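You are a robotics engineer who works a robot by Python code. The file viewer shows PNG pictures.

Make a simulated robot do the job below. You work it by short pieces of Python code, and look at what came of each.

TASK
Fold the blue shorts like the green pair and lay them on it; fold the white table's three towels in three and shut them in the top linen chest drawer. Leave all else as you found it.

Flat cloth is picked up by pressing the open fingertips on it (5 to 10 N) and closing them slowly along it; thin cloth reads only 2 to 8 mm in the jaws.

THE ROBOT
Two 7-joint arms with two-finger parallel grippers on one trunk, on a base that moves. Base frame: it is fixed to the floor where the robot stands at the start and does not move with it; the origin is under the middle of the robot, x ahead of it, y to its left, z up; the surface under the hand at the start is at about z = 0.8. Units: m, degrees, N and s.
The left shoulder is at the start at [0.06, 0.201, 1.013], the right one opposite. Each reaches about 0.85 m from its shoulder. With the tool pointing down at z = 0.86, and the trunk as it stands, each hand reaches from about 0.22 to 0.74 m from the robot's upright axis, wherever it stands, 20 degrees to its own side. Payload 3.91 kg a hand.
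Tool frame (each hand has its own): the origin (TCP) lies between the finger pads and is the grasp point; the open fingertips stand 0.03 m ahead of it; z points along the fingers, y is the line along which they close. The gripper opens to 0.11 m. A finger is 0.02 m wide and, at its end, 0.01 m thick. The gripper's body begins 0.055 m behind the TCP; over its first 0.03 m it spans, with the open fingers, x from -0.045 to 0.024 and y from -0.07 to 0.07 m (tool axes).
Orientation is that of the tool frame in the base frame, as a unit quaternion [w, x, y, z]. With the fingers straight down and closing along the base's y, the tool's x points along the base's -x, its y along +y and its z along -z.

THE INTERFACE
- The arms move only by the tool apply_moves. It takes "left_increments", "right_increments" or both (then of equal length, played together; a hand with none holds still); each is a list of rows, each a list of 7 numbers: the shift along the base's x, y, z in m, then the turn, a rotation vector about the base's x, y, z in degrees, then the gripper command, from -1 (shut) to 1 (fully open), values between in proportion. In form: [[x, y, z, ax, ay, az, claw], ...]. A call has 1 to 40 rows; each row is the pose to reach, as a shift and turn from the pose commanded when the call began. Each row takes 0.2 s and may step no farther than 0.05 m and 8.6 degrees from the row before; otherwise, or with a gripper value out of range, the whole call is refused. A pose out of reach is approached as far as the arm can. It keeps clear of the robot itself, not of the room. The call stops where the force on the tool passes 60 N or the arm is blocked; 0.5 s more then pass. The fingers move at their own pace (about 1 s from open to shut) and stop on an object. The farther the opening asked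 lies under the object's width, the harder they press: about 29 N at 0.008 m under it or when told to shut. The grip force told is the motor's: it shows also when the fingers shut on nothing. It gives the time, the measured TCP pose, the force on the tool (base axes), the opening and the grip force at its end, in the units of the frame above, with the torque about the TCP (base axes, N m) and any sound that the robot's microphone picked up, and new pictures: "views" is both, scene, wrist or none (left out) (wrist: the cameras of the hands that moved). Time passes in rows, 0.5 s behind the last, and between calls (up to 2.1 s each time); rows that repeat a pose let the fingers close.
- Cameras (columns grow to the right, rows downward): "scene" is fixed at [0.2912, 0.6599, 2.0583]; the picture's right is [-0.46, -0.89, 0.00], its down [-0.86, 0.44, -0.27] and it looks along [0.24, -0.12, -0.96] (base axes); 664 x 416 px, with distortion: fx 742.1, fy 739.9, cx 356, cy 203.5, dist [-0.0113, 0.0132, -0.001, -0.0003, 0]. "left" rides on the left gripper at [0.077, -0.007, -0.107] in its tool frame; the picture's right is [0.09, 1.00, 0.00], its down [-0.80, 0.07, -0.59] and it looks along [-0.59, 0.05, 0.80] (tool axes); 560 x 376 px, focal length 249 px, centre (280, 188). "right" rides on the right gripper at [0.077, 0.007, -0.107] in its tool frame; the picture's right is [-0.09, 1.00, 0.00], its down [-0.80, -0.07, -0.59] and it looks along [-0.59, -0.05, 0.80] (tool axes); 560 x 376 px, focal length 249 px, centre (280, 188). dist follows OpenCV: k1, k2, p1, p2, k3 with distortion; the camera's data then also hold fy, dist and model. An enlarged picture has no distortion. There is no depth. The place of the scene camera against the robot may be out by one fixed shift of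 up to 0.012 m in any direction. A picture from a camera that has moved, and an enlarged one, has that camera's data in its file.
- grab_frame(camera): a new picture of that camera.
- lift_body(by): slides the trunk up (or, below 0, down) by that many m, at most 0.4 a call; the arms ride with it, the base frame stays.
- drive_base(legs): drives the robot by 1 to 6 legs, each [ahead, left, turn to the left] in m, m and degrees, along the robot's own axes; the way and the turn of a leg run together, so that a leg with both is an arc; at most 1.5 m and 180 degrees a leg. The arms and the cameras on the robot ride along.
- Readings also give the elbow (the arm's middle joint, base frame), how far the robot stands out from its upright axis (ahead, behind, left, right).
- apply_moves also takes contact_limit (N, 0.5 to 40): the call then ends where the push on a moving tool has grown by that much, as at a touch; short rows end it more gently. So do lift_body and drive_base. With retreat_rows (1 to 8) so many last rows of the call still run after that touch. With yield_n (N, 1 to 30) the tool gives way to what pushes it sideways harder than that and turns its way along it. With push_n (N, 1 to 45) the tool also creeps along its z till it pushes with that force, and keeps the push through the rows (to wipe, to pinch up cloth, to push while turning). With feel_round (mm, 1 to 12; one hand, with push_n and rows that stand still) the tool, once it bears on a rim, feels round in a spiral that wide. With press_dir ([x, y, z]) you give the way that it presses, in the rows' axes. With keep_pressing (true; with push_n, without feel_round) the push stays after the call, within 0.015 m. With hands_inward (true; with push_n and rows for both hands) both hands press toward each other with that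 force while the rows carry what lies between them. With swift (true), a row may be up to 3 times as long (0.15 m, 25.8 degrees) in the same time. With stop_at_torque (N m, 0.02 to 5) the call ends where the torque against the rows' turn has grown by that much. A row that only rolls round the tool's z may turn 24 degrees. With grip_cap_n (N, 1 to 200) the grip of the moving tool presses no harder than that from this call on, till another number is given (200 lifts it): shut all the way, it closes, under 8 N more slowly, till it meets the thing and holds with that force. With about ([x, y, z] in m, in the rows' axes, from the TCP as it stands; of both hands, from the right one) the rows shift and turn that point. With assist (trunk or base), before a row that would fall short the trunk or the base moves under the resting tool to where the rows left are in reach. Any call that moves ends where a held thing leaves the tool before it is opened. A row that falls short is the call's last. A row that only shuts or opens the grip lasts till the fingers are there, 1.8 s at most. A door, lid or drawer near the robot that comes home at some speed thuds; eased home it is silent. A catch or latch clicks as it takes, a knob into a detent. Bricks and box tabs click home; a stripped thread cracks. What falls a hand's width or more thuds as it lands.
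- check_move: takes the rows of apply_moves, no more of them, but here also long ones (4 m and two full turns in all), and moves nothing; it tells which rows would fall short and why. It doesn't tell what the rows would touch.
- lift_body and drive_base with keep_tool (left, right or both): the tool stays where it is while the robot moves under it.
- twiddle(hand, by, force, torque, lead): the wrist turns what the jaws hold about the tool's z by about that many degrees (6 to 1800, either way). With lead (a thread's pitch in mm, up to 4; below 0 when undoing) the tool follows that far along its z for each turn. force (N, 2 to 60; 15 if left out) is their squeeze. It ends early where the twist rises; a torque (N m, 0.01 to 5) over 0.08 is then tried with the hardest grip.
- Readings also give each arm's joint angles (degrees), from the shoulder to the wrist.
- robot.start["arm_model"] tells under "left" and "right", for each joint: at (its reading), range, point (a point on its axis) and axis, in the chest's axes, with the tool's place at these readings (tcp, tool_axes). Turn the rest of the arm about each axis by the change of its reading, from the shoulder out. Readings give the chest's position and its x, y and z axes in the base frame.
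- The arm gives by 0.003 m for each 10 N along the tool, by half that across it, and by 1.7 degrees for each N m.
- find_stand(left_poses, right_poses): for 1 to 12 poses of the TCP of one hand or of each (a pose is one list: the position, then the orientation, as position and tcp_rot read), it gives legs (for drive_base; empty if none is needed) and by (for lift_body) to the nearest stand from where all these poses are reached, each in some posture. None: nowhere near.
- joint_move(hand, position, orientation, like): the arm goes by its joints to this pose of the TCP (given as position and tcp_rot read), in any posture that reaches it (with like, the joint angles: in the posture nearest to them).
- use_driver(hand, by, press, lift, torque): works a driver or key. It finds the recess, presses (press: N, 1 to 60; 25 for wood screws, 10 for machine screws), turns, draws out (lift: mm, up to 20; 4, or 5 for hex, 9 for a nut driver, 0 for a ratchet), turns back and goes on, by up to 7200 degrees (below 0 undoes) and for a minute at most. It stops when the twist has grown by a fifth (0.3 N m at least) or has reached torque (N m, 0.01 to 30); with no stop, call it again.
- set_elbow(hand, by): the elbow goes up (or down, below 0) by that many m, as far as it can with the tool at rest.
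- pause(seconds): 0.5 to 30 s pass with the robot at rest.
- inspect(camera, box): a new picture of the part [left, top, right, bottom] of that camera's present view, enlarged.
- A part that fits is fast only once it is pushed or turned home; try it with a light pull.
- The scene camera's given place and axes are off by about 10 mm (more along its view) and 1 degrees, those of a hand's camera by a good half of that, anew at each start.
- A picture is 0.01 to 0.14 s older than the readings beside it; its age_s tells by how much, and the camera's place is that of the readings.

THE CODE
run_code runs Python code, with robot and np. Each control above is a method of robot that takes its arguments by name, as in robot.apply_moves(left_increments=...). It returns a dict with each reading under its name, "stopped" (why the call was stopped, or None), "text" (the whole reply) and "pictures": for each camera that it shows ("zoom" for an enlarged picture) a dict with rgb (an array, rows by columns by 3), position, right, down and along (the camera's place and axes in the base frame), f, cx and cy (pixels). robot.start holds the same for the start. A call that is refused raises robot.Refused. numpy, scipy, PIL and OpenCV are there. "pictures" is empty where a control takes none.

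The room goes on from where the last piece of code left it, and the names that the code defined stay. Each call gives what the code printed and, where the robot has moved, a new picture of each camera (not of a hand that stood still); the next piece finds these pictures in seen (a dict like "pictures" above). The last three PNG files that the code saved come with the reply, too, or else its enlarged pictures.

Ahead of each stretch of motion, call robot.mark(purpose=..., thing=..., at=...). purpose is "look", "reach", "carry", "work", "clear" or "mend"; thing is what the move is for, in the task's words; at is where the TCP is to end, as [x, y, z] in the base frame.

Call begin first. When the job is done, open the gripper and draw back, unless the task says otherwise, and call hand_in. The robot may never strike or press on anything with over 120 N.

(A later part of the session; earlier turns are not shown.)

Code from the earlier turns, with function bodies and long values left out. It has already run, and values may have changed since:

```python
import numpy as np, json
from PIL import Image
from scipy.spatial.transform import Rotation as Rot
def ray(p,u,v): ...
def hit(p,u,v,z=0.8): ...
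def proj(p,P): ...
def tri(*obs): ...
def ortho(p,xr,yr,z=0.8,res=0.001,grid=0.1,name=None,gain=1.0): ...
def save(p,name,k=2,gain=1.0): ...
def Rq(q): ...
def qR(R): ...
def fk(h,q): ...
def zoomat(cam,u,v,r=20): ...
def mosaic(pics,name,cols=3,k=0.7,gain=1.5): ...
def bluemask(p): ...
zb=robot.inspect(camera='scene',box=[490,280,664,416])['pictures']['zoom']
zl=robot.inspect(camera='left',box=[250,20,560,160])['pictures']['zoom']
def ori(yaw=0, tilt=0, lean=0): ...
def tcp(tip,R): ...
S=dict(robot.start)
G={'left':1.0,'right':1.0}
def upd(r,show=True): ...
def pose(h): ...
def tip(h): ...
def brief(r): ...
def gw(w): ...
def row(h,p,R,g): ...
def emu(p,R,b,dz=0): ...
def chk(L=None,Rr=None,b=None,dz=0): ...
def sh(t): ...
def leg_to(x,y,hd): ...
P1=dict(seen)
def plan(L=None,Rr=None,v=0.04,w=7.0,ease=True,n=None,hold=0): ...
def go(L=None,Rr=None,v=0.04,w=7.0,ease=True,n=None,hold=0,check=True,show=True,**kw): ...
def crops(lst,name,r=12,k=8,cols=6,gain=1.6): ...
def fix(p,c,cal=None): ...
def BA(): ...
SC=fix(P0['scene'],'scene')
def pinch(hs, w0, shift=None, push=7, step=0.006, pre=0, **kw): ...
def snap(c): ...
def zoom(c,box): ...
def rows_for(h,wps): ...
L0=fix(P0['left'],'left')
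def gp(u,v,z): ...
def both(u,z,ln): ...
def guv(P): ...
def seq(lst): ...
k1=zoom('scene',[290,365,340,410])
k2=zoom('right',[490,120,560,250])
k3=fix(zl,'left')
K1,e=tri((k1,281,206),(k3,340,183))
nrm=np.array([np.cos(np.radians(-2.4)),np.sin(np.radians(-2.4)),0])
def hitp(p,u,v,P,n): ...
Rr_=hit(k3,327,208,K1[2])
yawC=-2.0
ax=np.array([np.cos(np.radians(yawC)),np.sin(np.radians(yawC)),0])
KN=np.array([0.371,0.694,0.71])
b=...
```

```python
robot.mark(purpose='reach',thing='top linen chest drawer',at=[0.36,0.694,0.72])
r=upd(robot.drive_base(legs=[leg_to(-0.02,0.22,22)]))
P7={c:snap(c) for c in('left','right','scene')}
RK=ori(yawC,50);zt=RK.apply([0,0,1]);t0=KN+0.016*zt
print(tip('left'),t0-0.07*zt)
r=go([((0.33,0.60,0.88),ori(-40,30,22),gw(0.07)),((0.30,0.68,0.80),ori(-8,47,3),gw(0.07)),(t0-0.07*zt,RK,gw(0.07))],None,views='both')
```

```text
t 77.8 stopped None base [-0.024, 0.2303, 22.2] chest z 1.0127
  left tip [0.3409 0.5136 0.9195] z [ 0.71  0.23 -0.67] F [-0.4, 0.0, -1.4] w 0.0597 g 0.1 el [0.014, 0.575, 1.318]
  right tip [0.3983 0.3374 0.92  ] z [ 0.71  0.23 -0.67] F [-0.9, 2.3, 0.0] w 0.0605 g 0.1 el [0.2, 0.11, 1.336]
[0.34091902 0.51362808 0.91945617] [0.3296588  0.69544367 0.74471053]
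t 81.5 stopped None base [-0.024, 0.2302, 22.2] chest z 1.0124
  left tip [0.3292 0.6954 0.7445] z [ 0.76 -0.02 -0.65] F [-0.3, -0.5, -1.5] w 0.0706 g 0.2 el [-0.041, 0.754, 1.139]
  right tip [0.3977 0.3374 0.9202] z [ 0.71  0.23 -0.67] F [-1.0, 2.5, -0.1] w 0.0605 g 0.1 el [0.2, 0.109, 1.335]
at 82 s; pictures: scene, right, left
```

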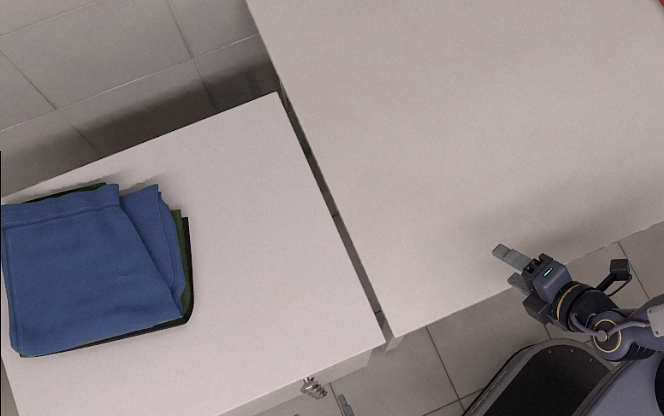

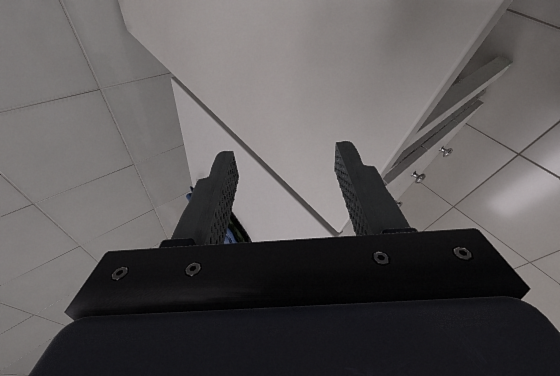

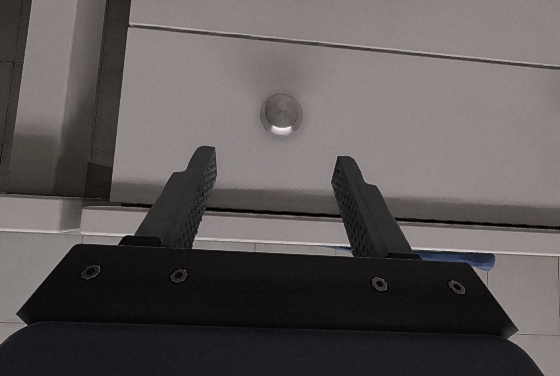

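```python
Lc=fix(seen['left'],'left')
K2,e=tri((k1,281,206),(k3,340,183),(Lc,281.5,114.3));print(K2,e)
print(tri((k1,281,206),(Lc,281.5,114.3)))
for x in(0.368,0.372,0.376): print(x,hitp(Lc,281.5,114.3,np.array([x,0.694,0.7]),nrm).round(4),np.linalg.norm(hitp(Lc,260.3,112.5,np.array([x,0.694,0.7]),nrm)-hitp(Lc,302.8,116,np.array([x,0.694,0.7]),nrm)).round(4))
F=np.array([0.394,0.694,0.7])
print([hitp(Lc,u,v,F,nrm).round(3) for u,v in[(129,26),(110,203),(559,67),(559,228)]])
```

```text
[0.37122381 0.69676049 0.69941116] [array([-4.5, -2.9]), array([ 0.9, -0.9]), array([-1.2, -0.2])]
(array([0.37034177, 0.69693892, 0.69983488]), [array([-3.5,  1.6]), array([-0.9, -0.1])])
0.368 [0.3682 0.6977 0.7007] 0.0331
0.372 [0.3722 0.6977 0.6992] 0.0338
0.376 [0.3762 0.6977 0.6977] 0.0345
[array([0.388, 0.561, 0.624]), array([0.388, 0.561, 0.777]), array([0.405, 0.964, 0.622]), array([0.405, 0.96 , 0.777])]
at 82 s; pictures: none, as the robot has not moved
```

```python
KN=np.array([0.3712,0.697,0.6996]);t0=KN+0.015*zt
robot.mark(purpose='reach',thing='top linen chest drawer',at=list(map(float,tcp(t0,RK))))
r=go([(t0-0.025*zt,RK,gw(0.056)),(t0,RK,gw(0.05))],None,v=0.02,show=False)
r=upd(robot.apply_moves(left_increments=[[0,0,0,0,0,0,-1]],views='wrist'));G['left']=-1
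```

```text
t 84.3 stopped None base [-0.024, 0.2303, 22.2] chest z 1.0124
  left tip [0.3826 0.6971 0.6899] z [ 0.77 -0.03 -0.64] F [0.4, 1.8, -1.6] w 0.0343 g 29.1 el [0.015, 0.766, 1.084]
  right tip [0.3979 0.3376 0.9201] z [ 0.71  0.23 -0.67] F [-0.8, 2.3, -0.3] w 0.0605 g 0.0 el [0.2, 0.109, 1.335]
at 84 s; pictures: scene, left
```

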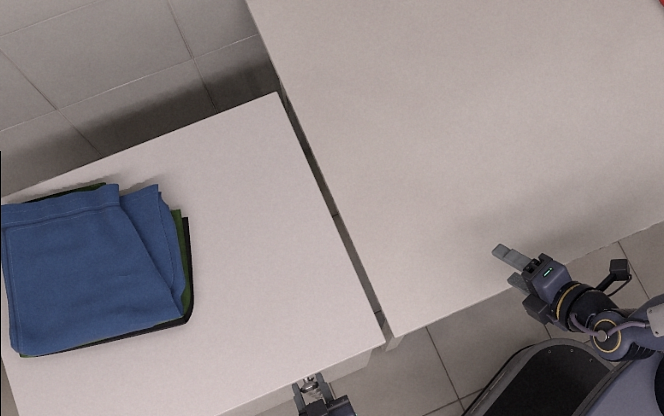

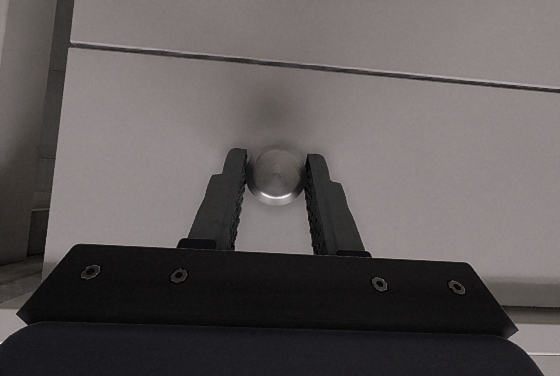

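```python
T0=tip('left').copy()
robot.mark(purpose='work',thing='top linen chest drawer',at=list(map(float,pose('left')[0]-0.28*ax)))
r=go([(T0-0.28*ax,pose('left')[1])],None,v=0.022,yield_n=8,views='both')
```

```text
t 87.8 stopped None base [-0.024, 0.2302, 22.2] chest z 1.0124
  left tip [0.1106 0.7081 0.6911] z [ 0.78 -0.06 -0.62] F [19.3, 8.4, -1.8] w 0.0343 g 29.2 el [-0.335, 0.604, 0.965]
  right tip [0.3982 0.3375 0.9199] z [ 0.71  0.23 -0.67] F [-1.0, 2.3, -0.3] w 0.0605 g 0.0 el [0.2, 0.109, 1.335]
at 88 s; pictures: scene, left
```

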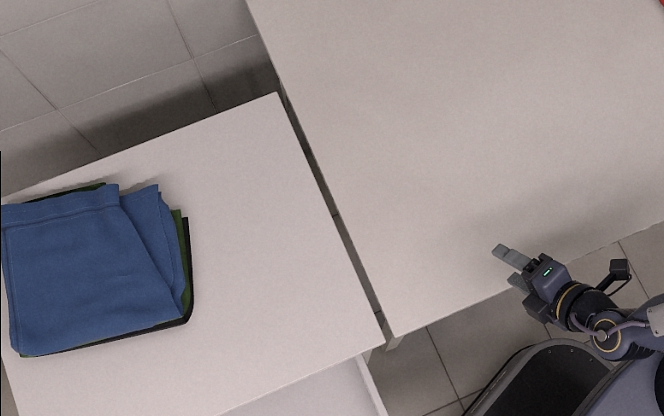

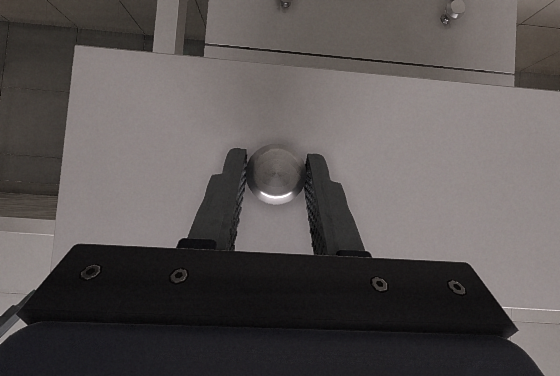

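```python
ax=np.array([np.cos(np.radians(-2.5)),np.sin(np.radians(-2.5)),0])
robot.mark(purpose='work',thing='top linen chest drawer',at=list(map(float,pose('left')[0]-0.08*ax)))
rows=[[*map(float,-d*ax+[0,0.001,0]),0,0,0,-1] for d in np.linspace(0.005,0.08,16)]
print(robot.check_move(left_increments=rows)['text'])
r=upd(robot.apply_moves(left_increments=rows,contact_limit=10,views='both'))
```

```text
every row is in reach
t 91.5 stopped None base [-0.0239, 0.2303, 22.2] chest z 1.0128
  left tip [0.0318 0.7114 0.6911] z [ 0.78 -0.06 -0.62] F [18.3, 5.5, -1.6] w 0.0343 g 29.1 el [-0.322, 0.62, 1.078]
  right tip [0.3982 0.3375 0.9201] z [ 0.71  0.23 -0.67] F [-0.9, 2.7, -0.4] w 0.0605 g 0.0 el [0.1999, 0.109, 1.336]
at 92 s; pictures: scene, left
```

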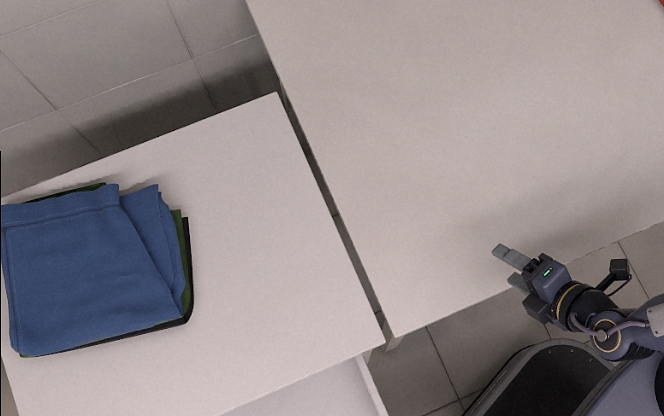

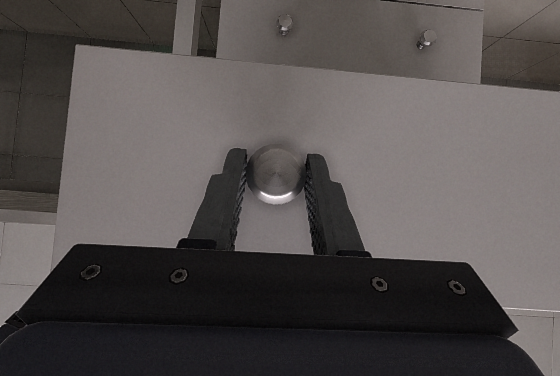

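```python
robot.mark(purpose='clear',thing='top linen chest drawer',at=[0.08,0.69,1.0])
T1=tip('left').copy();RL=pose('left')[1]
r=upd(robot.apply_moves(left_increments=[[0,0,0,0,0,0,gw(0.06)]]),False);G['left']=gw(0.06)
hb=22.2
def bp(ah,lf,z,b=None):
    b=b or S['robot x, y, heading'];a=np.radians(b[2]);return np.array([b[0]+ah*np.cos(a)-lf*np.sin(a),b[1]+ah*np.sin(a)+lf*np.cos(a),z])
r=go([(T1-0.06*zt,RL),((-0.01,0.705,0.86),ori(8,28)),((0.08,0.69,0.97),ori(20,0))],
     [(bp(0.43,-0.07,0.94),ori(98,0,-42)),(bp(0.44,-0.14,1.0),ori(60,0,-20)),(bp(0.44,-0.2,1.05),ori(hb,0,0))],views='both')
P8=r['pictures'];Lc=fix(P8['left'],'left');save(Lc,'l.png',2,1.3)
```

```text
t 97.7 stopped None base [-0.024, 0.2302, 22.2] chest z 1.013
  left tip [0.0698 0.6883 0.9696] z [-0.01 -0.02 -1.  ] F [-0.3, -0.1, -0.2] w 0.0605 g 0.2 el [0.035, 0.414, 1.341]
  right tip [0.4602 0.2114 1.0491] z [-0.  0. -1.] F [0.1, -0.3, -0.2] w 0.0605 g 0.1 el [0.211, 0.028, 1.333]
at 98 s; pictures: scene, right, left, l.png
```

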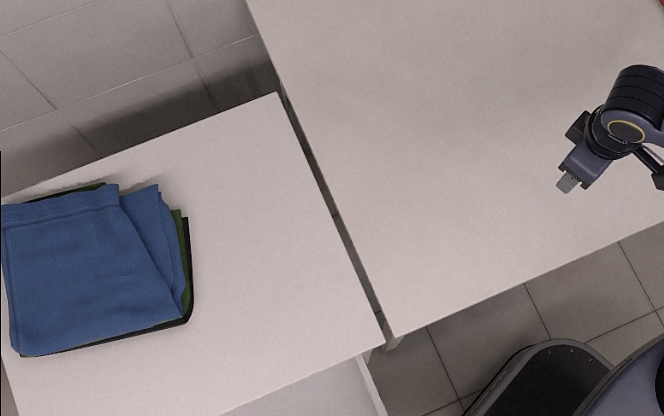

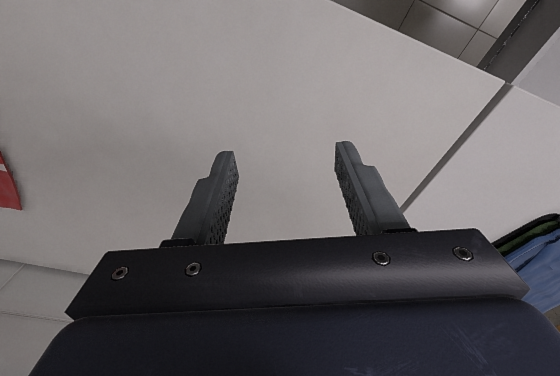

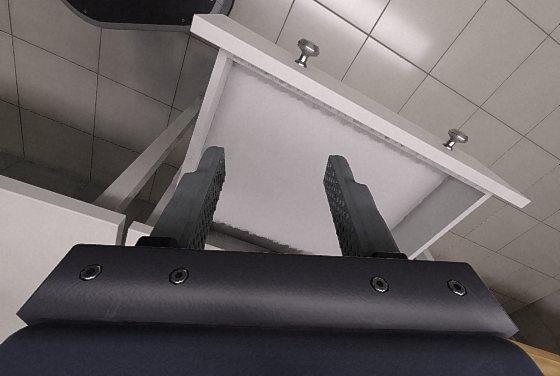

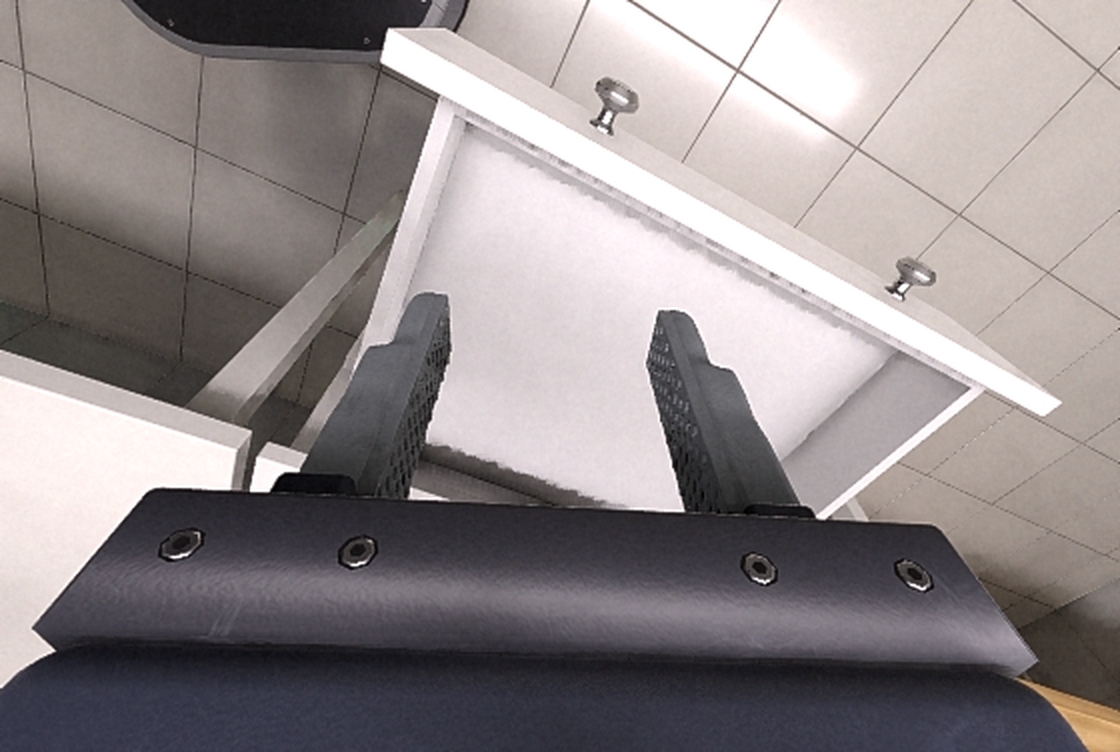

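```python
for n,uv in(('front top outer R',(385,29)),('front top inner R',(382,64)),('front top outer L',(1062,401)),('front top inner L',(1042,416))): print(n,hit(Lc,uv[0]/2,uv[1]/2,0.777).round(3))
Fi=(hit(Lc,191,32,0.777)+hit(Lc,521,208,0.777))/2
for n,uv in(('L wall top inner',(972,388)),('L wall top outer',(983,393)),('L floor',(895,350)),('R floor',(468,124)),('R wall top in',(455,103)),('R wall top out',(440,95))): print(n,hitp(Lc,uv[0]/2,uv[1]/2,Fi,ax).round(3))
b=zoom('left',[180,0,540,270]);save(b,'b.png',2,1.2)
print([hit(SC,u,v,0.755).round(3) for u,v in[(353,360),(361,356),(379,414),(388,414)]])
```

```text
front top outer R [0.042 0.573 0.777]
front top inner R [0.058 0.575 0.777]
front top outer L [0.064 1.139 0.777]
front top inner L [0.081 1.139 0.777]
L wall top inner [0.077 1.026 0.805]
L wall top outer [0.078 1.041 0.803]
L floor [0.073 0.942 0.813]
R floor [0.06  0.632 0.813]
R wall top in [0.059 0.619 0.781]
R wall top out [0.059 0.61  0.781]
[array([0.376, 0.608, 0.755]), array([0.377, 0.592, 0.755]), array([0.276, 0.607, 0.755]), array([0.27 , 0.594, 0.755])]
at 98 s; pictures: b.png
```

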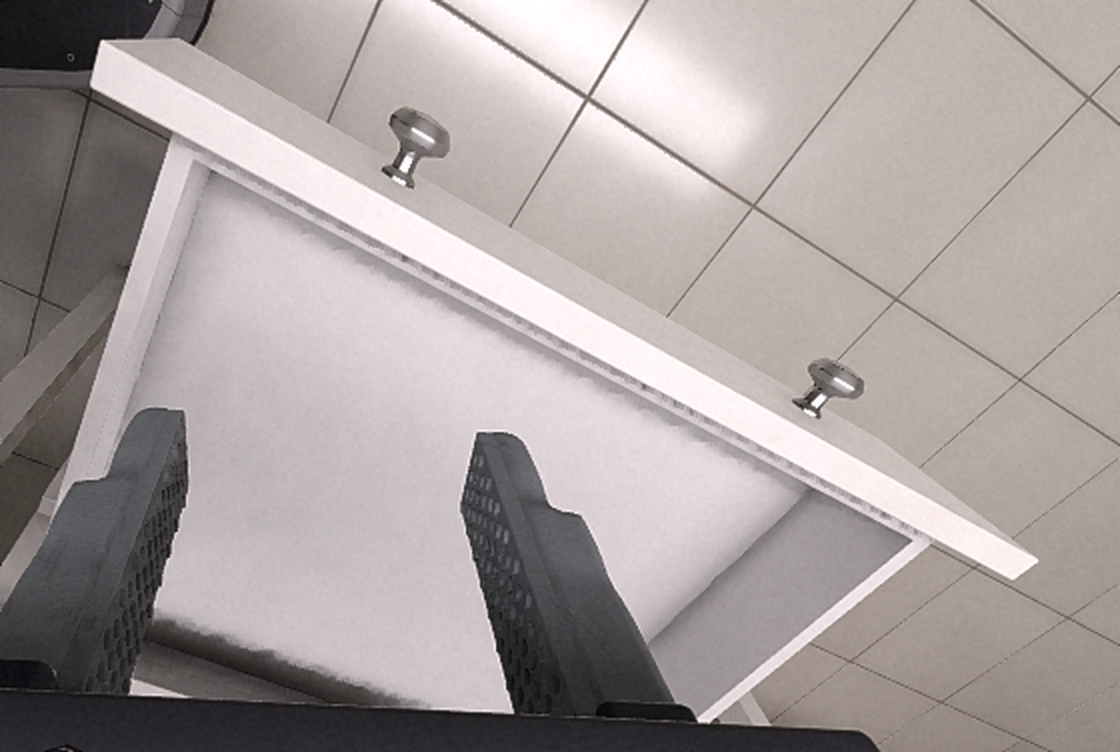

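```python
ay=np.array([-ax[1],ax[0],0]);DC=np.array([0.0695,0.857,0])
for hw in(0.232,0.24):
    PW=DC+hw*ay
    print(hw,[hitp(Lc,u/2,v/2,PW,ay).round(3) for u,v in[(972,388),(815,518),(895,350),(785,458)]])
    PW=DC-hw*ay
    print('  R',[hitp(Lc,u/2,v/2,PW,ay).round(3) for u,v in[(455,103),(468,124),(405,290)]])
for zz in(0.755,0.765):print(zz,[hit(Lc,u/2,v/2,zz).round(3) for u,v in[(440,95),(455,103),(972,388),(983,393)]],[hit(SC,u,v,zz).round(3) for u,v in[(379,414),(388,414)]])
```

```text
0.232 [array([0.09 , 1.088, 0.755]), array([0.281, 1.08 , 0.756]), array([0.111, 1.087, 0.663]), array([0.281, 1.08 , 0.667])]
  R [array([0.049, 0.626, 0.834]), array([0.075, 0.625, 0.738]), array([0.194, 0.619, 0.768])]
0.24 [array([0.092, 1.096, 0.748]), array([0.287, 1.088, 0.75 ]), array([0.114, 1.095, 0.655]), array([0.286, 1.088, 0.659])]
  R [array([0.061, 0.617, 0.77 ]), array([0.094, 0.616, 0.65 ]), array([0.241, 0.609, 0.686])]
0.755 [array([0.064, 0.606, 0.755]), array([0.064, 0.615, 0.755]), array([0.09 , 1.088, 0.755]), array([0.09 , 1.101, 0.755])] [array([0.276, 0.607, 0.755]), array([0.27 , 0.594, 0.755])]
0.765 [array([0.062, 0.607, 0.765]), array([0.062, 0.617, 0.765]), array([0.088, 1.076, 0.765]), array([0.087, 1.088, 0.765])] [array([0.276, 0.608, 0.765]), array([0.27 , 0.594, 0.765])]
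at 98 s; pictures: none, as the robot has not moved
```

```python
def inbase(p,b):
    Q=Rot.from_euler('z',-b[2],degrees=True);q=dict(p);q['position']=Q.apply(np.array(p['position'])-[b[0],b[1],0])
    for k in('right','down','along'):q[k]=Q.apply(p[k])
    return q
A_=inbase(fix(P1['scene'],'scene'),(0.0931,0.0876,22.0));B_=inbase(fix(zb,'scene'),(0,0,0));C_=inbase(zoom('scene',[480,300,664,416]),S['robot x, y, heading'])
ims=[]
for zz in(0.3,0.6,0.85):
    ims.append(np.hstack([ortho(p,(-0.05,0.35),(-0.2,0.35),z=zz,res=0.0012,grid=0.05,gain=1.8) for p in(A_,B_,C_)]))
Image.fromarray(np.vstack(ims)).save('o.png')
```

```text
at 98 s; pictures: o.png
```

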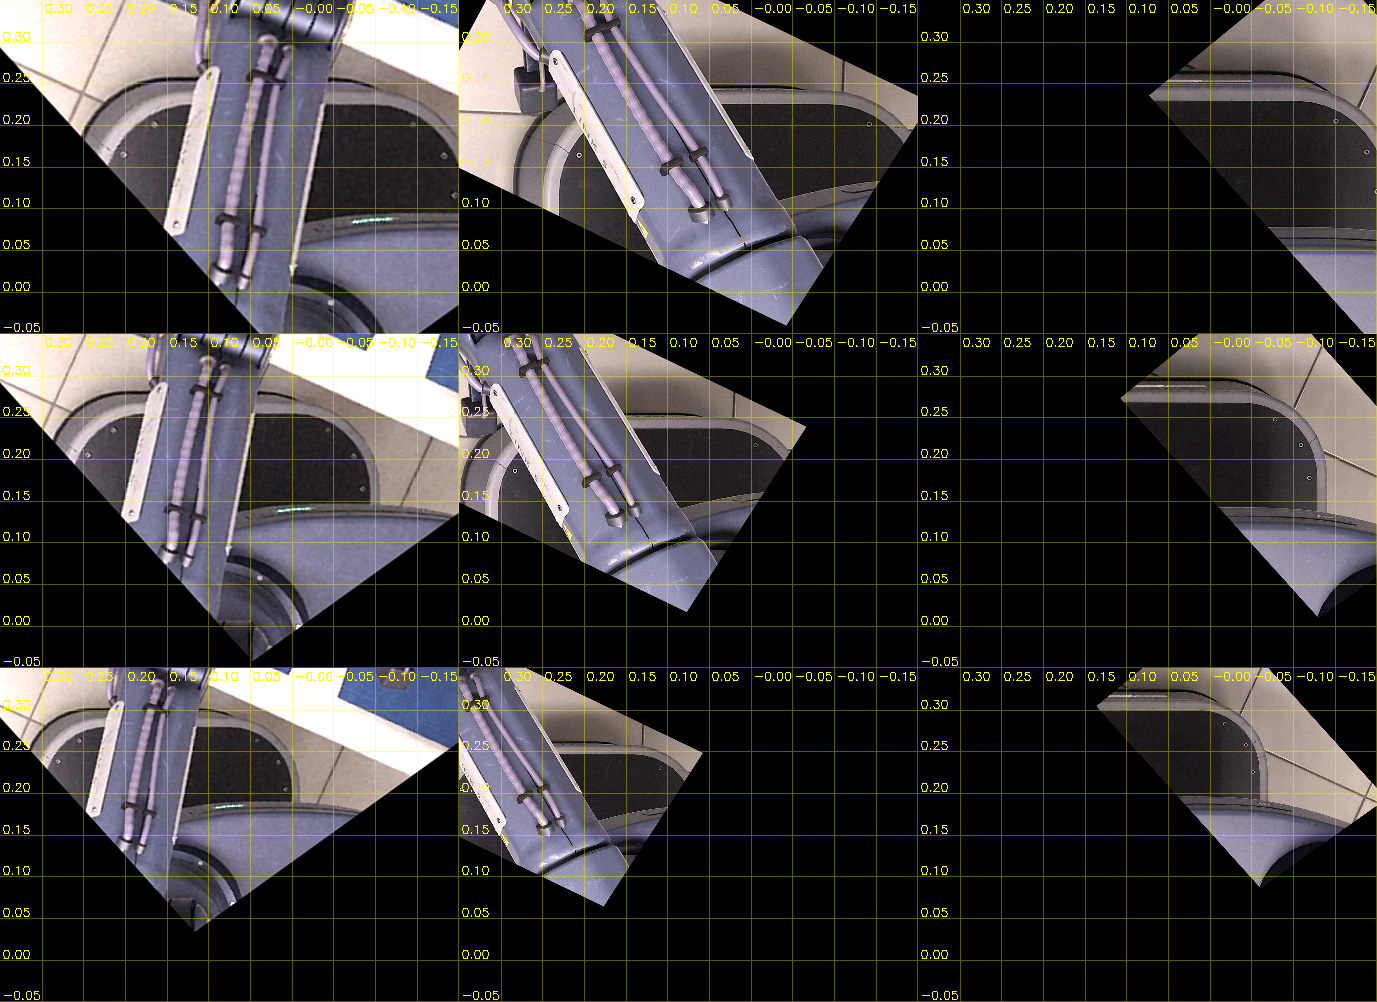

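```python
robot.mark(purpose='reach',thing='red towel',at=[0.52,-0.55,1.08])
r=upd(robot.drive_base(legs=[leg_to(0.08,-0.33,-2)]))
Rc=snap('right');Lc=snap('left');P9={'right':Rc,'left':Lc}
save(Rc,'r.png',2,1.6)
ortho(Rc,(0.3,1.1),(-1.4,0.0),z=0.803,res=0.0011,grid=0.1,gain=1.6,name='o.png')
```

```text
t 101.0 stopped None base [0.0781, -0.3278, -2.3] chest z 1.013
  left tip [0.3528 0.0498 0.9689] z [-0.02 -0.01 -1.  ] F [-0.5, 0.3, -0.1] w 0.0605 g 0.1 el [0.208, -0.186, 1.341]
  right tip [ 0.5105 -0.5465  1.0491] z [-0.  0. -1.] F [0.0, -0.2, 0.0] w 0.0605 g 0.0 el [0.208, -0.611, 1.333]
at 101 s; pictures: scene, right, left, r.png, o.png
```

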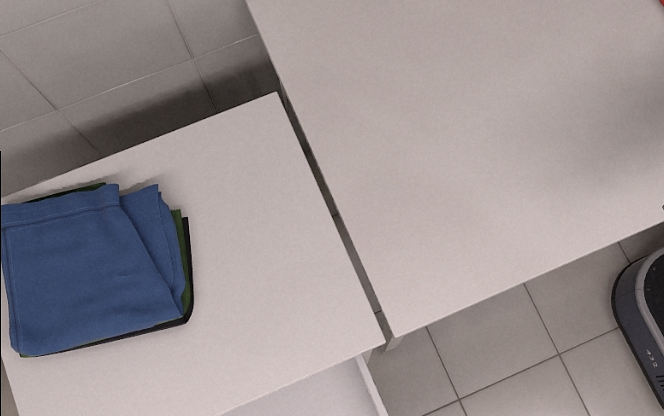

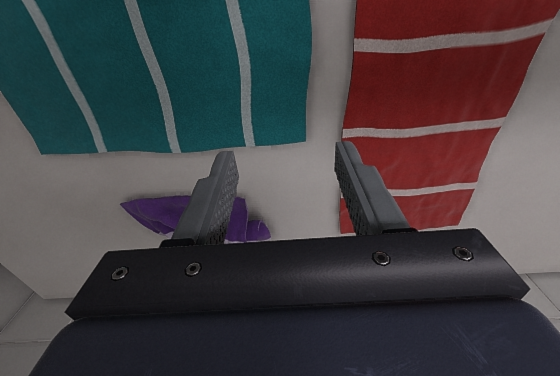

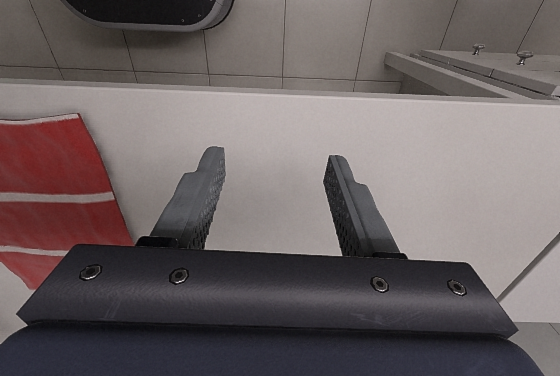

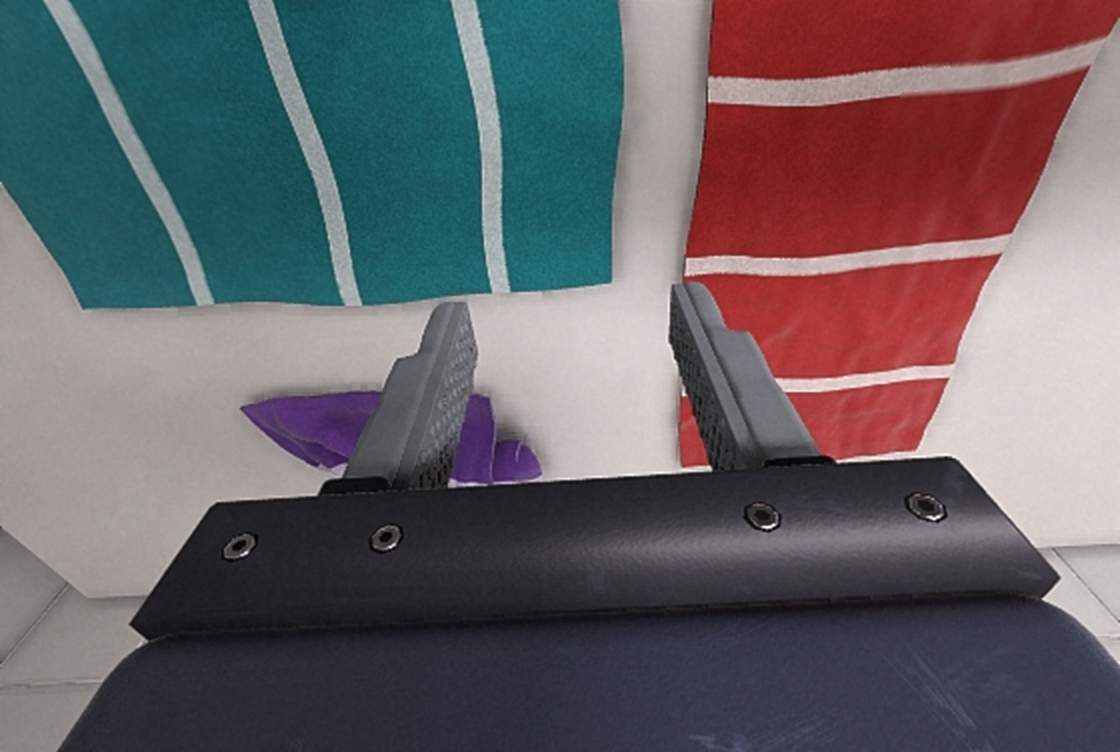

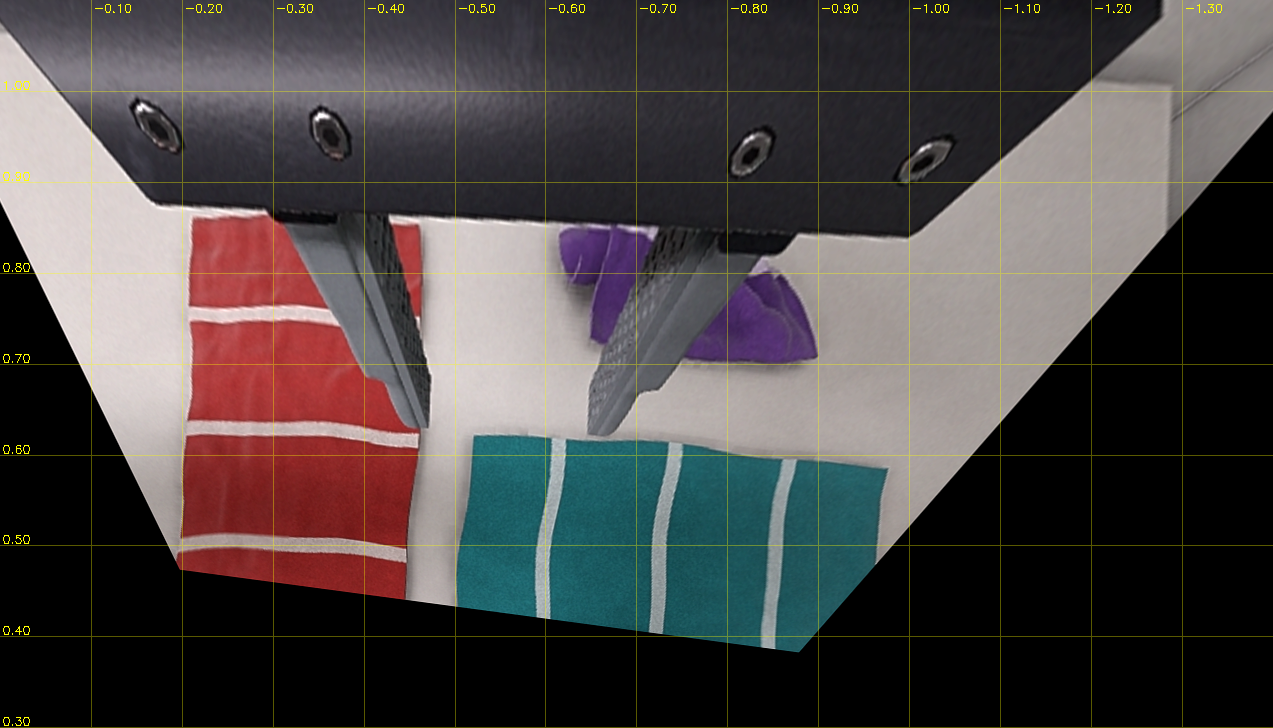

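```python
def LR(yaw,ln): return ori(yaw-90,0,ln),ori(yaw+90,0,-ln)   # ln>0: fingers point ahead
for b in[(0.13,-0.33,-2.3),(0.14,-0.33,-2.3)]:
    l0,r0=LR(-2,0);l1,r1=LR(-2,-25);l2,r2=LR(-2,45)
    print(b,'near',sh(chk([((0.405,-0.22,0.9),l0),((0.405,-0.22,0.8),l0),((0.53,-0.225,0.89),l0),((0.635,-0.23,0.82),l1),((0.69,-0.23,0.82),l1)],[((0.405,-0.42,0.9),r0),((0.405,-0.42,0.8),r0),((0.53,-0.425,0.89),r0),((0.635,-0.43,0.82),r1),((0.69,-0.43,0.82),r1)],b)))
    for tl in(0,12):
        print(b,'far',tl,sh(chk([((0.6,-0.24,0.9),l0),((0.832,-0.24,0.85),ori(-92,tl)),((0.832,-0.24,0.8),ori(-92,tl)),((0.58,-0.23,0.83),l2)],[((0.6,-0.435,0.9),r0),((0.827,-0.435,0.85),ori(88,tl)),((0.827,-0.435,0.8),ori(88,tl)),((0.58,-0.43,0.83),r2)],b)))
print([hit(Lc,u,v,0.8).round(3) for u,v in[(0,79),(200,88),(400,98),(78,114),(0,121)]])
```

```text
(0.13, -0.33, -2.3) near every row is in reach
(0.13, -0.33, -2.3) far 0 right hand would fall short: row 2 (row 2: joint 4 at its end (1 is at the shoulder); short by 0.005 m and 0.0 degrees; another posture of the arm reaches the last pose; 
(0.13, -0.33, -2.3) far 12 every row is in reach
(0.14, -0.33, -2.3) near every row is in reach
(0.14, -0.33, -2.3) far 0 every row is in reach
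(0.14, -0.33, -2.3) far 12 every row is in reach
[array([ 0.339, -0.27 ,  0.8  ]), array([ 0.35 , -0.042,  0.8  ]), array([0.362, 0.192, 0.8  ]), array([ 0.38 , -0.199,  0.8  ]), array([ 0.388, -0.303,  0.8  ])]
at 101 s; pictures: scene
```

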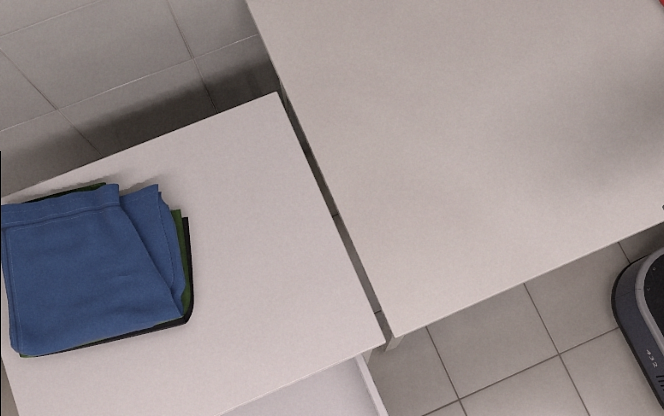

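```python
robot.mark(purpose='reach',thing='red towel',at=[0.405,-0.225,0.88])
r=upd(robot.drive_base(legs=[leg_to(0.135,-0.328,-2.3)]),False)
l0,r0=LR(-1,0);g=gw(0.046)
r=go([((0.41,-0.12,0.93),ori(-55),g),((0.406,-0.225,0.85),l0,g)],[((0.47,-0.47,0.94),ori(50),g),((0.404,-0.418,0.85),r0,g)],views='both')
def two(xr,yr,z,name='o.png',res=0.0008,grid=0.05,cams=('left','right')):
    ims=[ortho(snap(c),xr,yr,z=z,res=res,grid=grid,gain={'left':1.4,'right':1.9,'scene':1.4}[c]) for c in cams]
    Image.fromarray(np.hstack(ims)).save(name)
two((0.3,0.7),(-0.55,-0.1),0.804,res=0.0006)
```

```text
t 106.2 stopped None base [0.1353, -0.3285, -2.7] chest z 1.0132
  left tip [ 0.4056 -0.2259  0.8503] z [-0.  0. -1.] F [-0.4, 0.0, 0.0] w 0.0464 g 0.0 el [0.218, -0.234, 1.335]
  right tip [ 0.4035 -0.4187  0.8499] z [ 0.  0. -1.] F [-0.2, -0.2, 0.1] w 0.0476 g 0.0 el [0.295, -0.579, 1.33]
at 106 s; pictures: scene, right, left, o.png
```

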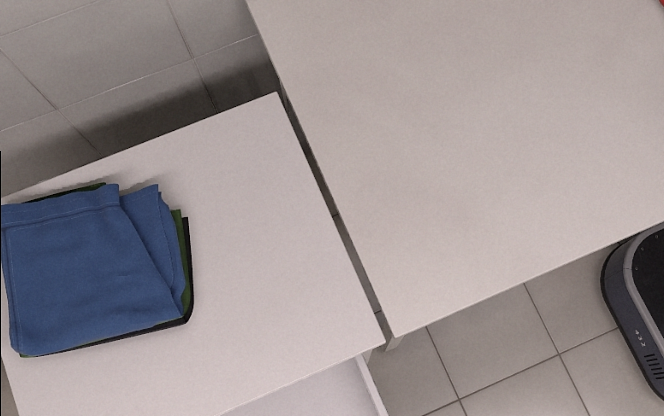

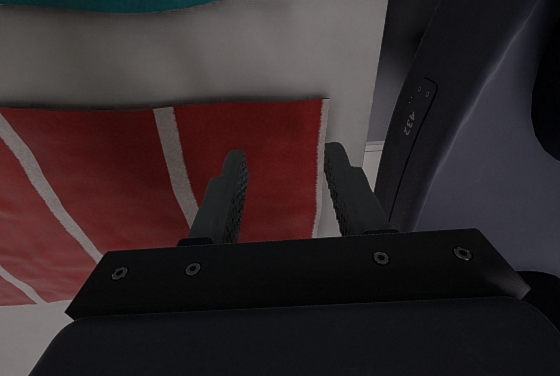

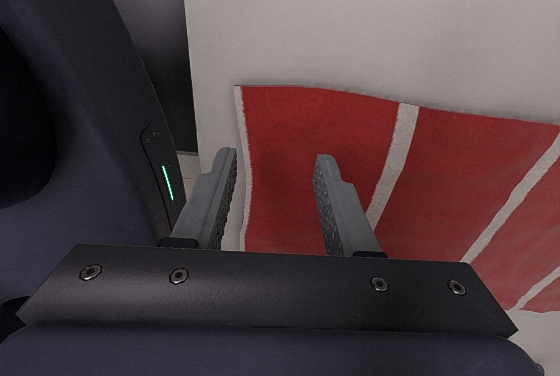

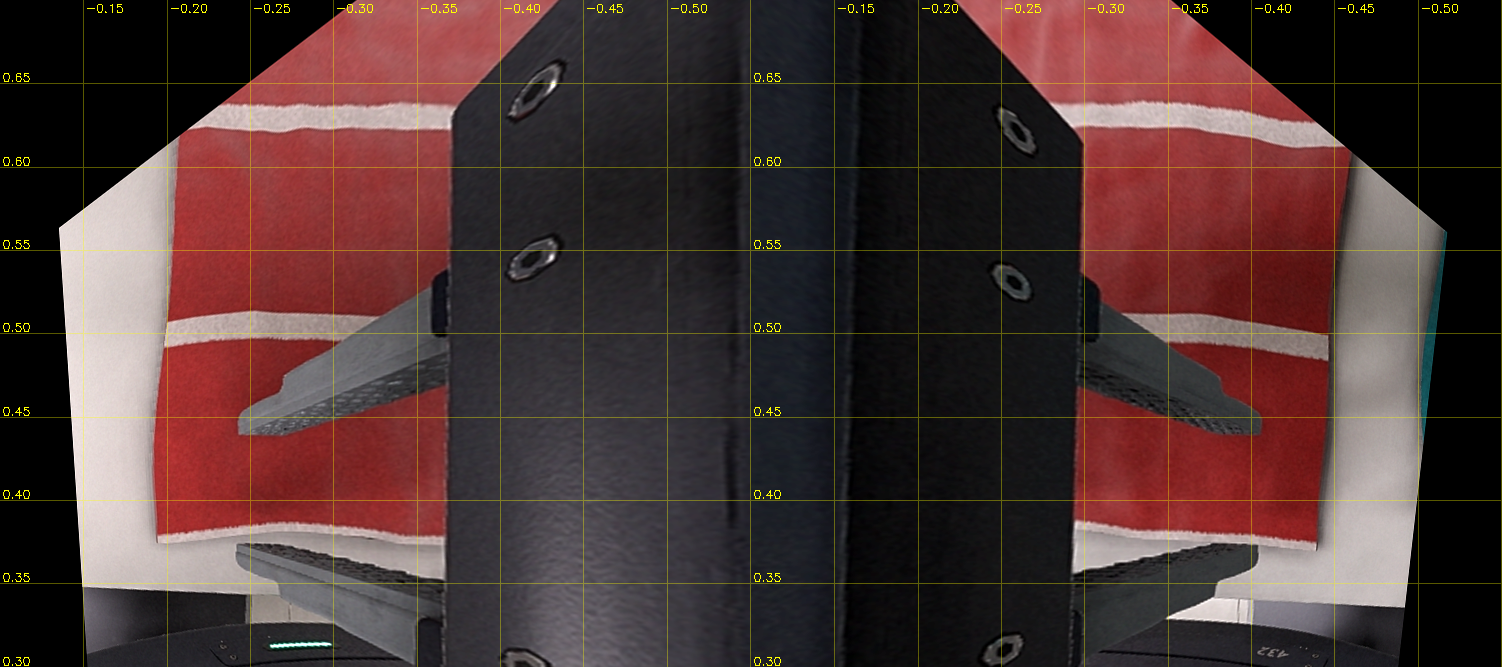

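```python
robot.mark(purpose='work',thing='red towel',at=[0.425,-0.222,0.832])
r=go([((0.406,-0.222,0.815),l0)],[((0.402,-0.413,0.815),r0)],v=0.025,show=False)
r=pinch(['left','right'],0.046,{h:np.array([0.017,0,0]) for h in('left','right')},push=7,pre=7,views='wrist')
a=zoom('left',[200,70,380,200]);b=zoom('right',[200,70,380,200]);mosaic([a,b],'m.png',cols=2,k=1.2,gain=1.8)
```

```text
t 111.9 stopped None base [0.1353, -0.3285, -2.7] chest z 1.0134
  left tip [ 0.4241 -0.2221  0.8036] z [ 0.   -0.01 -1.  ] F [-1.8, -0.9, 6.3] w 0.0062 g 3.3 el [0.29, -0.245, 1.32]
  right tip [ 0.4185 -0.4121  0.8034] z [ 0. -0. -1.] F [-1.1, -0.3, 7.4] w 0.0047 g 28.9 el [0.344, -0.542, 1.3131]
at 112 s; pictures: scene, right, left, m.png
```

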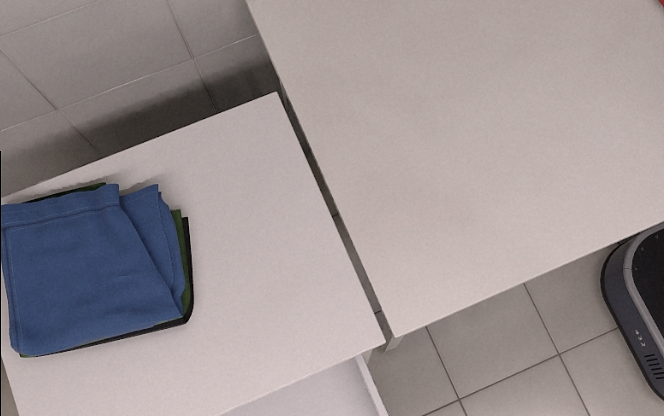

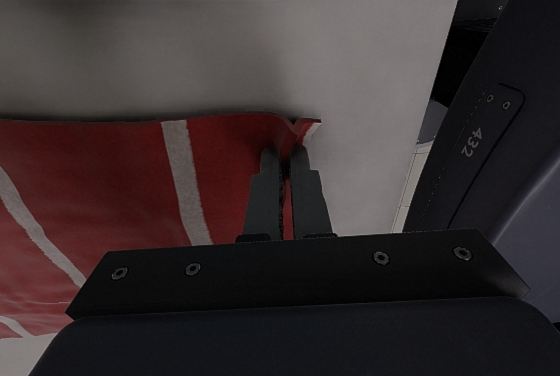

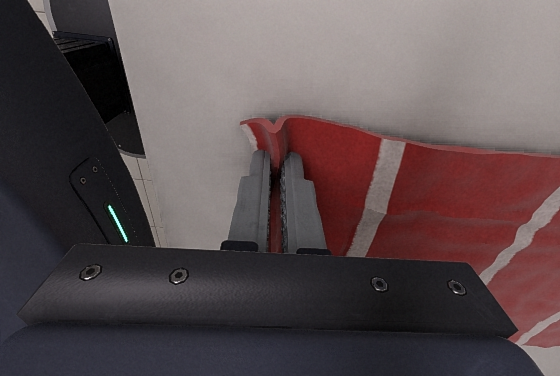

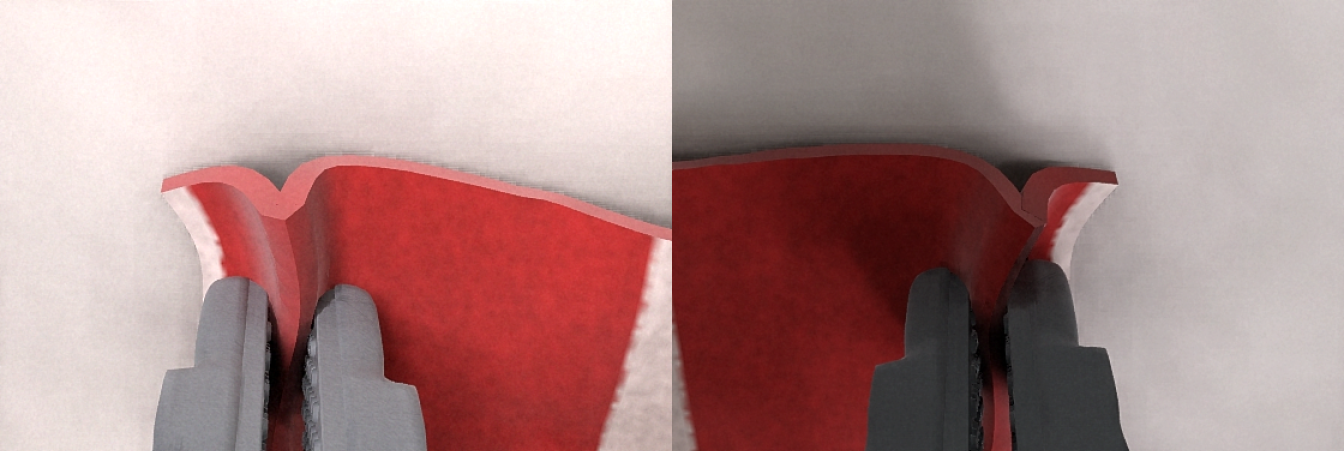

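```python
def arc(A,B,h,n=6,e=1.0):
    A=np.array(A,float);B=np.array(B,float);out=[]
    for i in range(1,n+1):
        th=np.pi*i/n;f=(1-np.cos(th))/2;f=e*f+(1-e)*i/n;p=A+(B-A)*f;p[2]+=h*np.sin(th);out.append(p)
    return out
robot.mark(purpose='work',thing='red towel',at=[0.645,-0.238,0.845])
lns=[0,-3,-8,-14,-20,-25]
Lw=[(p,LR(-2,ln)[0]) for p,ln in zip(arc(tip('left'),(0.632,-0.238,0.818),0.08,e=0.8),lns)]
Rw=[(p,LR(-2,ln)[1]) for p,ln in zip(arc(tip('right'),(0.625,-0.429,0.818),0.08,e=0.8),lns)]
r=go(Lw,Rw,v=0.025,views='wrist')
a=zoom('left',[120,40,440,260]);b=zoom('right',[120,40,440,260]);mosaic([a,b],'m.png',cols=2,k=1.2,gain=1.8)
```

```text
Traceback (most recent call last):
  File "code56", line 11, in <module>
    r=go(Lw,Rw,v=0.025,views='wrist')
  File "code11", line 42, in go
    raise RuntimeError('NOT MOVED: '+t)
RuntimeError: NOT MOVED: left hand would fall short: row 12, 13, 14 (row 12: joint 1, 2 at its end (1 is at the shoulder); short by 0.023 m and 3.0 degrees; another posture of the arm reaches the last pose; with assist the robot looks for a place from which the rows are in reach)
at 112 s; pictures: scene
```

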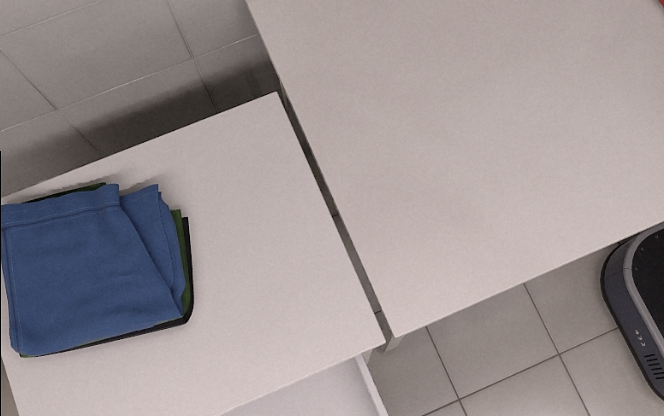

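```python
print(S['left_joint angles'],S['right_joint angles'])
for lf in(-20,-15,-10,0):
    lns=np.array([0,0.1,0.3,0.55,0.8,1])*lf
    Lw=[(p,LR(-2,ln)[0]) for p,ln in zip(arc(tip('left'),(0.632,-0.238,0.818),0.08,e=0.8),lns)]
    Rw=[(p,LR(-2,ln)[1]) for p,ln in zip(arc(tip('right'),(0.625,-0.429,0.818),0.08,e=0.8),lns)]
    print(lf,sh(robot.check_move(**plan(Lw,Rw,v=0.025))['text']))
    print('  +brush',sh(robot.check_move(**plan(Lw+[((0.69,-0.24,0.815),LR(-2,0)[0])],Rw+[((0.685,-0.43,0.815),LR(-2,0)[1])],v=0.025))['text']))
```

```text
[113.3, -42.4, 126.3, 137.2, 34.8, 25.8, -102.1] [-32.4, 33.4, -2.5, 132.9, -35.1, 28.6, -28.2]
-20 left hand would fall short: row 12, 13, 14 (row 12: joint 1, 2 at its end (1 is at the shoulder); short by 0.009 m and 1.0 degrees; another posture of the arm reaches the
  +brush left hand would fall short: row 12, 13, 14, 15, 16, 17 (row 12: joint 1, 2 at its end (1 is at the shoulder); short by 0.009 m and 1.0 degrees; another posture of the arm
-15 left hand would fall short: row 13, 14 (row 13: joint 1, 2 at its end (1 is at the shoulder); short by 0.008 m and 1.0 degrees; another posture of the arm reaches the las
  +brush left hand would fall short: row 13, 14, 15, 16 (row 13: joint 1, 2 at its end (1 is at the shoulder); short by 0.014 m and 0.0 degrees; another posture of the arm reaches
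-10 every row is in reach
  +brush left hand would fall short: row 15, 16 (row 15: joint 1, 2 at its end (1 is at the shoulder); short by 0.01 m and 1.0 degrees; another posture of the arm reaches the last
0 every row is in reach
  +brush left hand would fall short: row 16 (row 16: joint 1, 2 at its end (1 is at the shoulder); short by 0.01 m and 0.0 degrees; another posture of the arm reaches the last pos
at 112 s; pictures: scene
```

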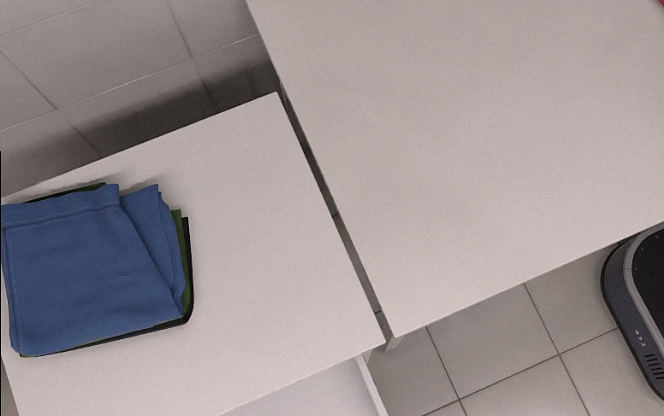

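```python
lns=np.array([0,0.1,0.3,0.55,0.8,1])*-10
Lw=[(p,LR(-2,ln)[0]) for p,ln in zip(arc(tip('left'),(0.632,-0.238,0.816),0.08,e=0.8),lns)]
Rw=[(p,LR(-2,ln)[1]) for p,ln in zip(arc(tip('right'),(0.625,-0.429,0.816),0.08,e=0.8),lns)]
robot.mark(purpose='work',thing='red towel',at=[0.637,-0.238,0.845])
r=go(Lw,Rw,v=0.025,views='wrist')
a=zoom('left',[120,40,440,260]);b=zoom('right',[120,40,440,260]);mosaic([a,b],'m.png',cols=2,k=1.2,gain=1.8)
```

```text
t 115.2 stopped None base [0.1353, -0.3285, -2.7] chest z 1.0125
  left tip [ 0.6326 -0.2381  0.814 ] z [-0.17  0.01 -0.99] F [0.0, -1.1, 1.7] w 0.0062 g 3.1 el [0.405, -0.359, 1.159]
  right tip [ 0.6255 -0.4294  0.8141] z [-0.17  0.   -0.98] F [0.2, 1.1, 1.6] w 0.0047 g 29.1 el [0.446, -0.558, 1.23]
at 115 s; pictures: scene, right, left, m.png
```

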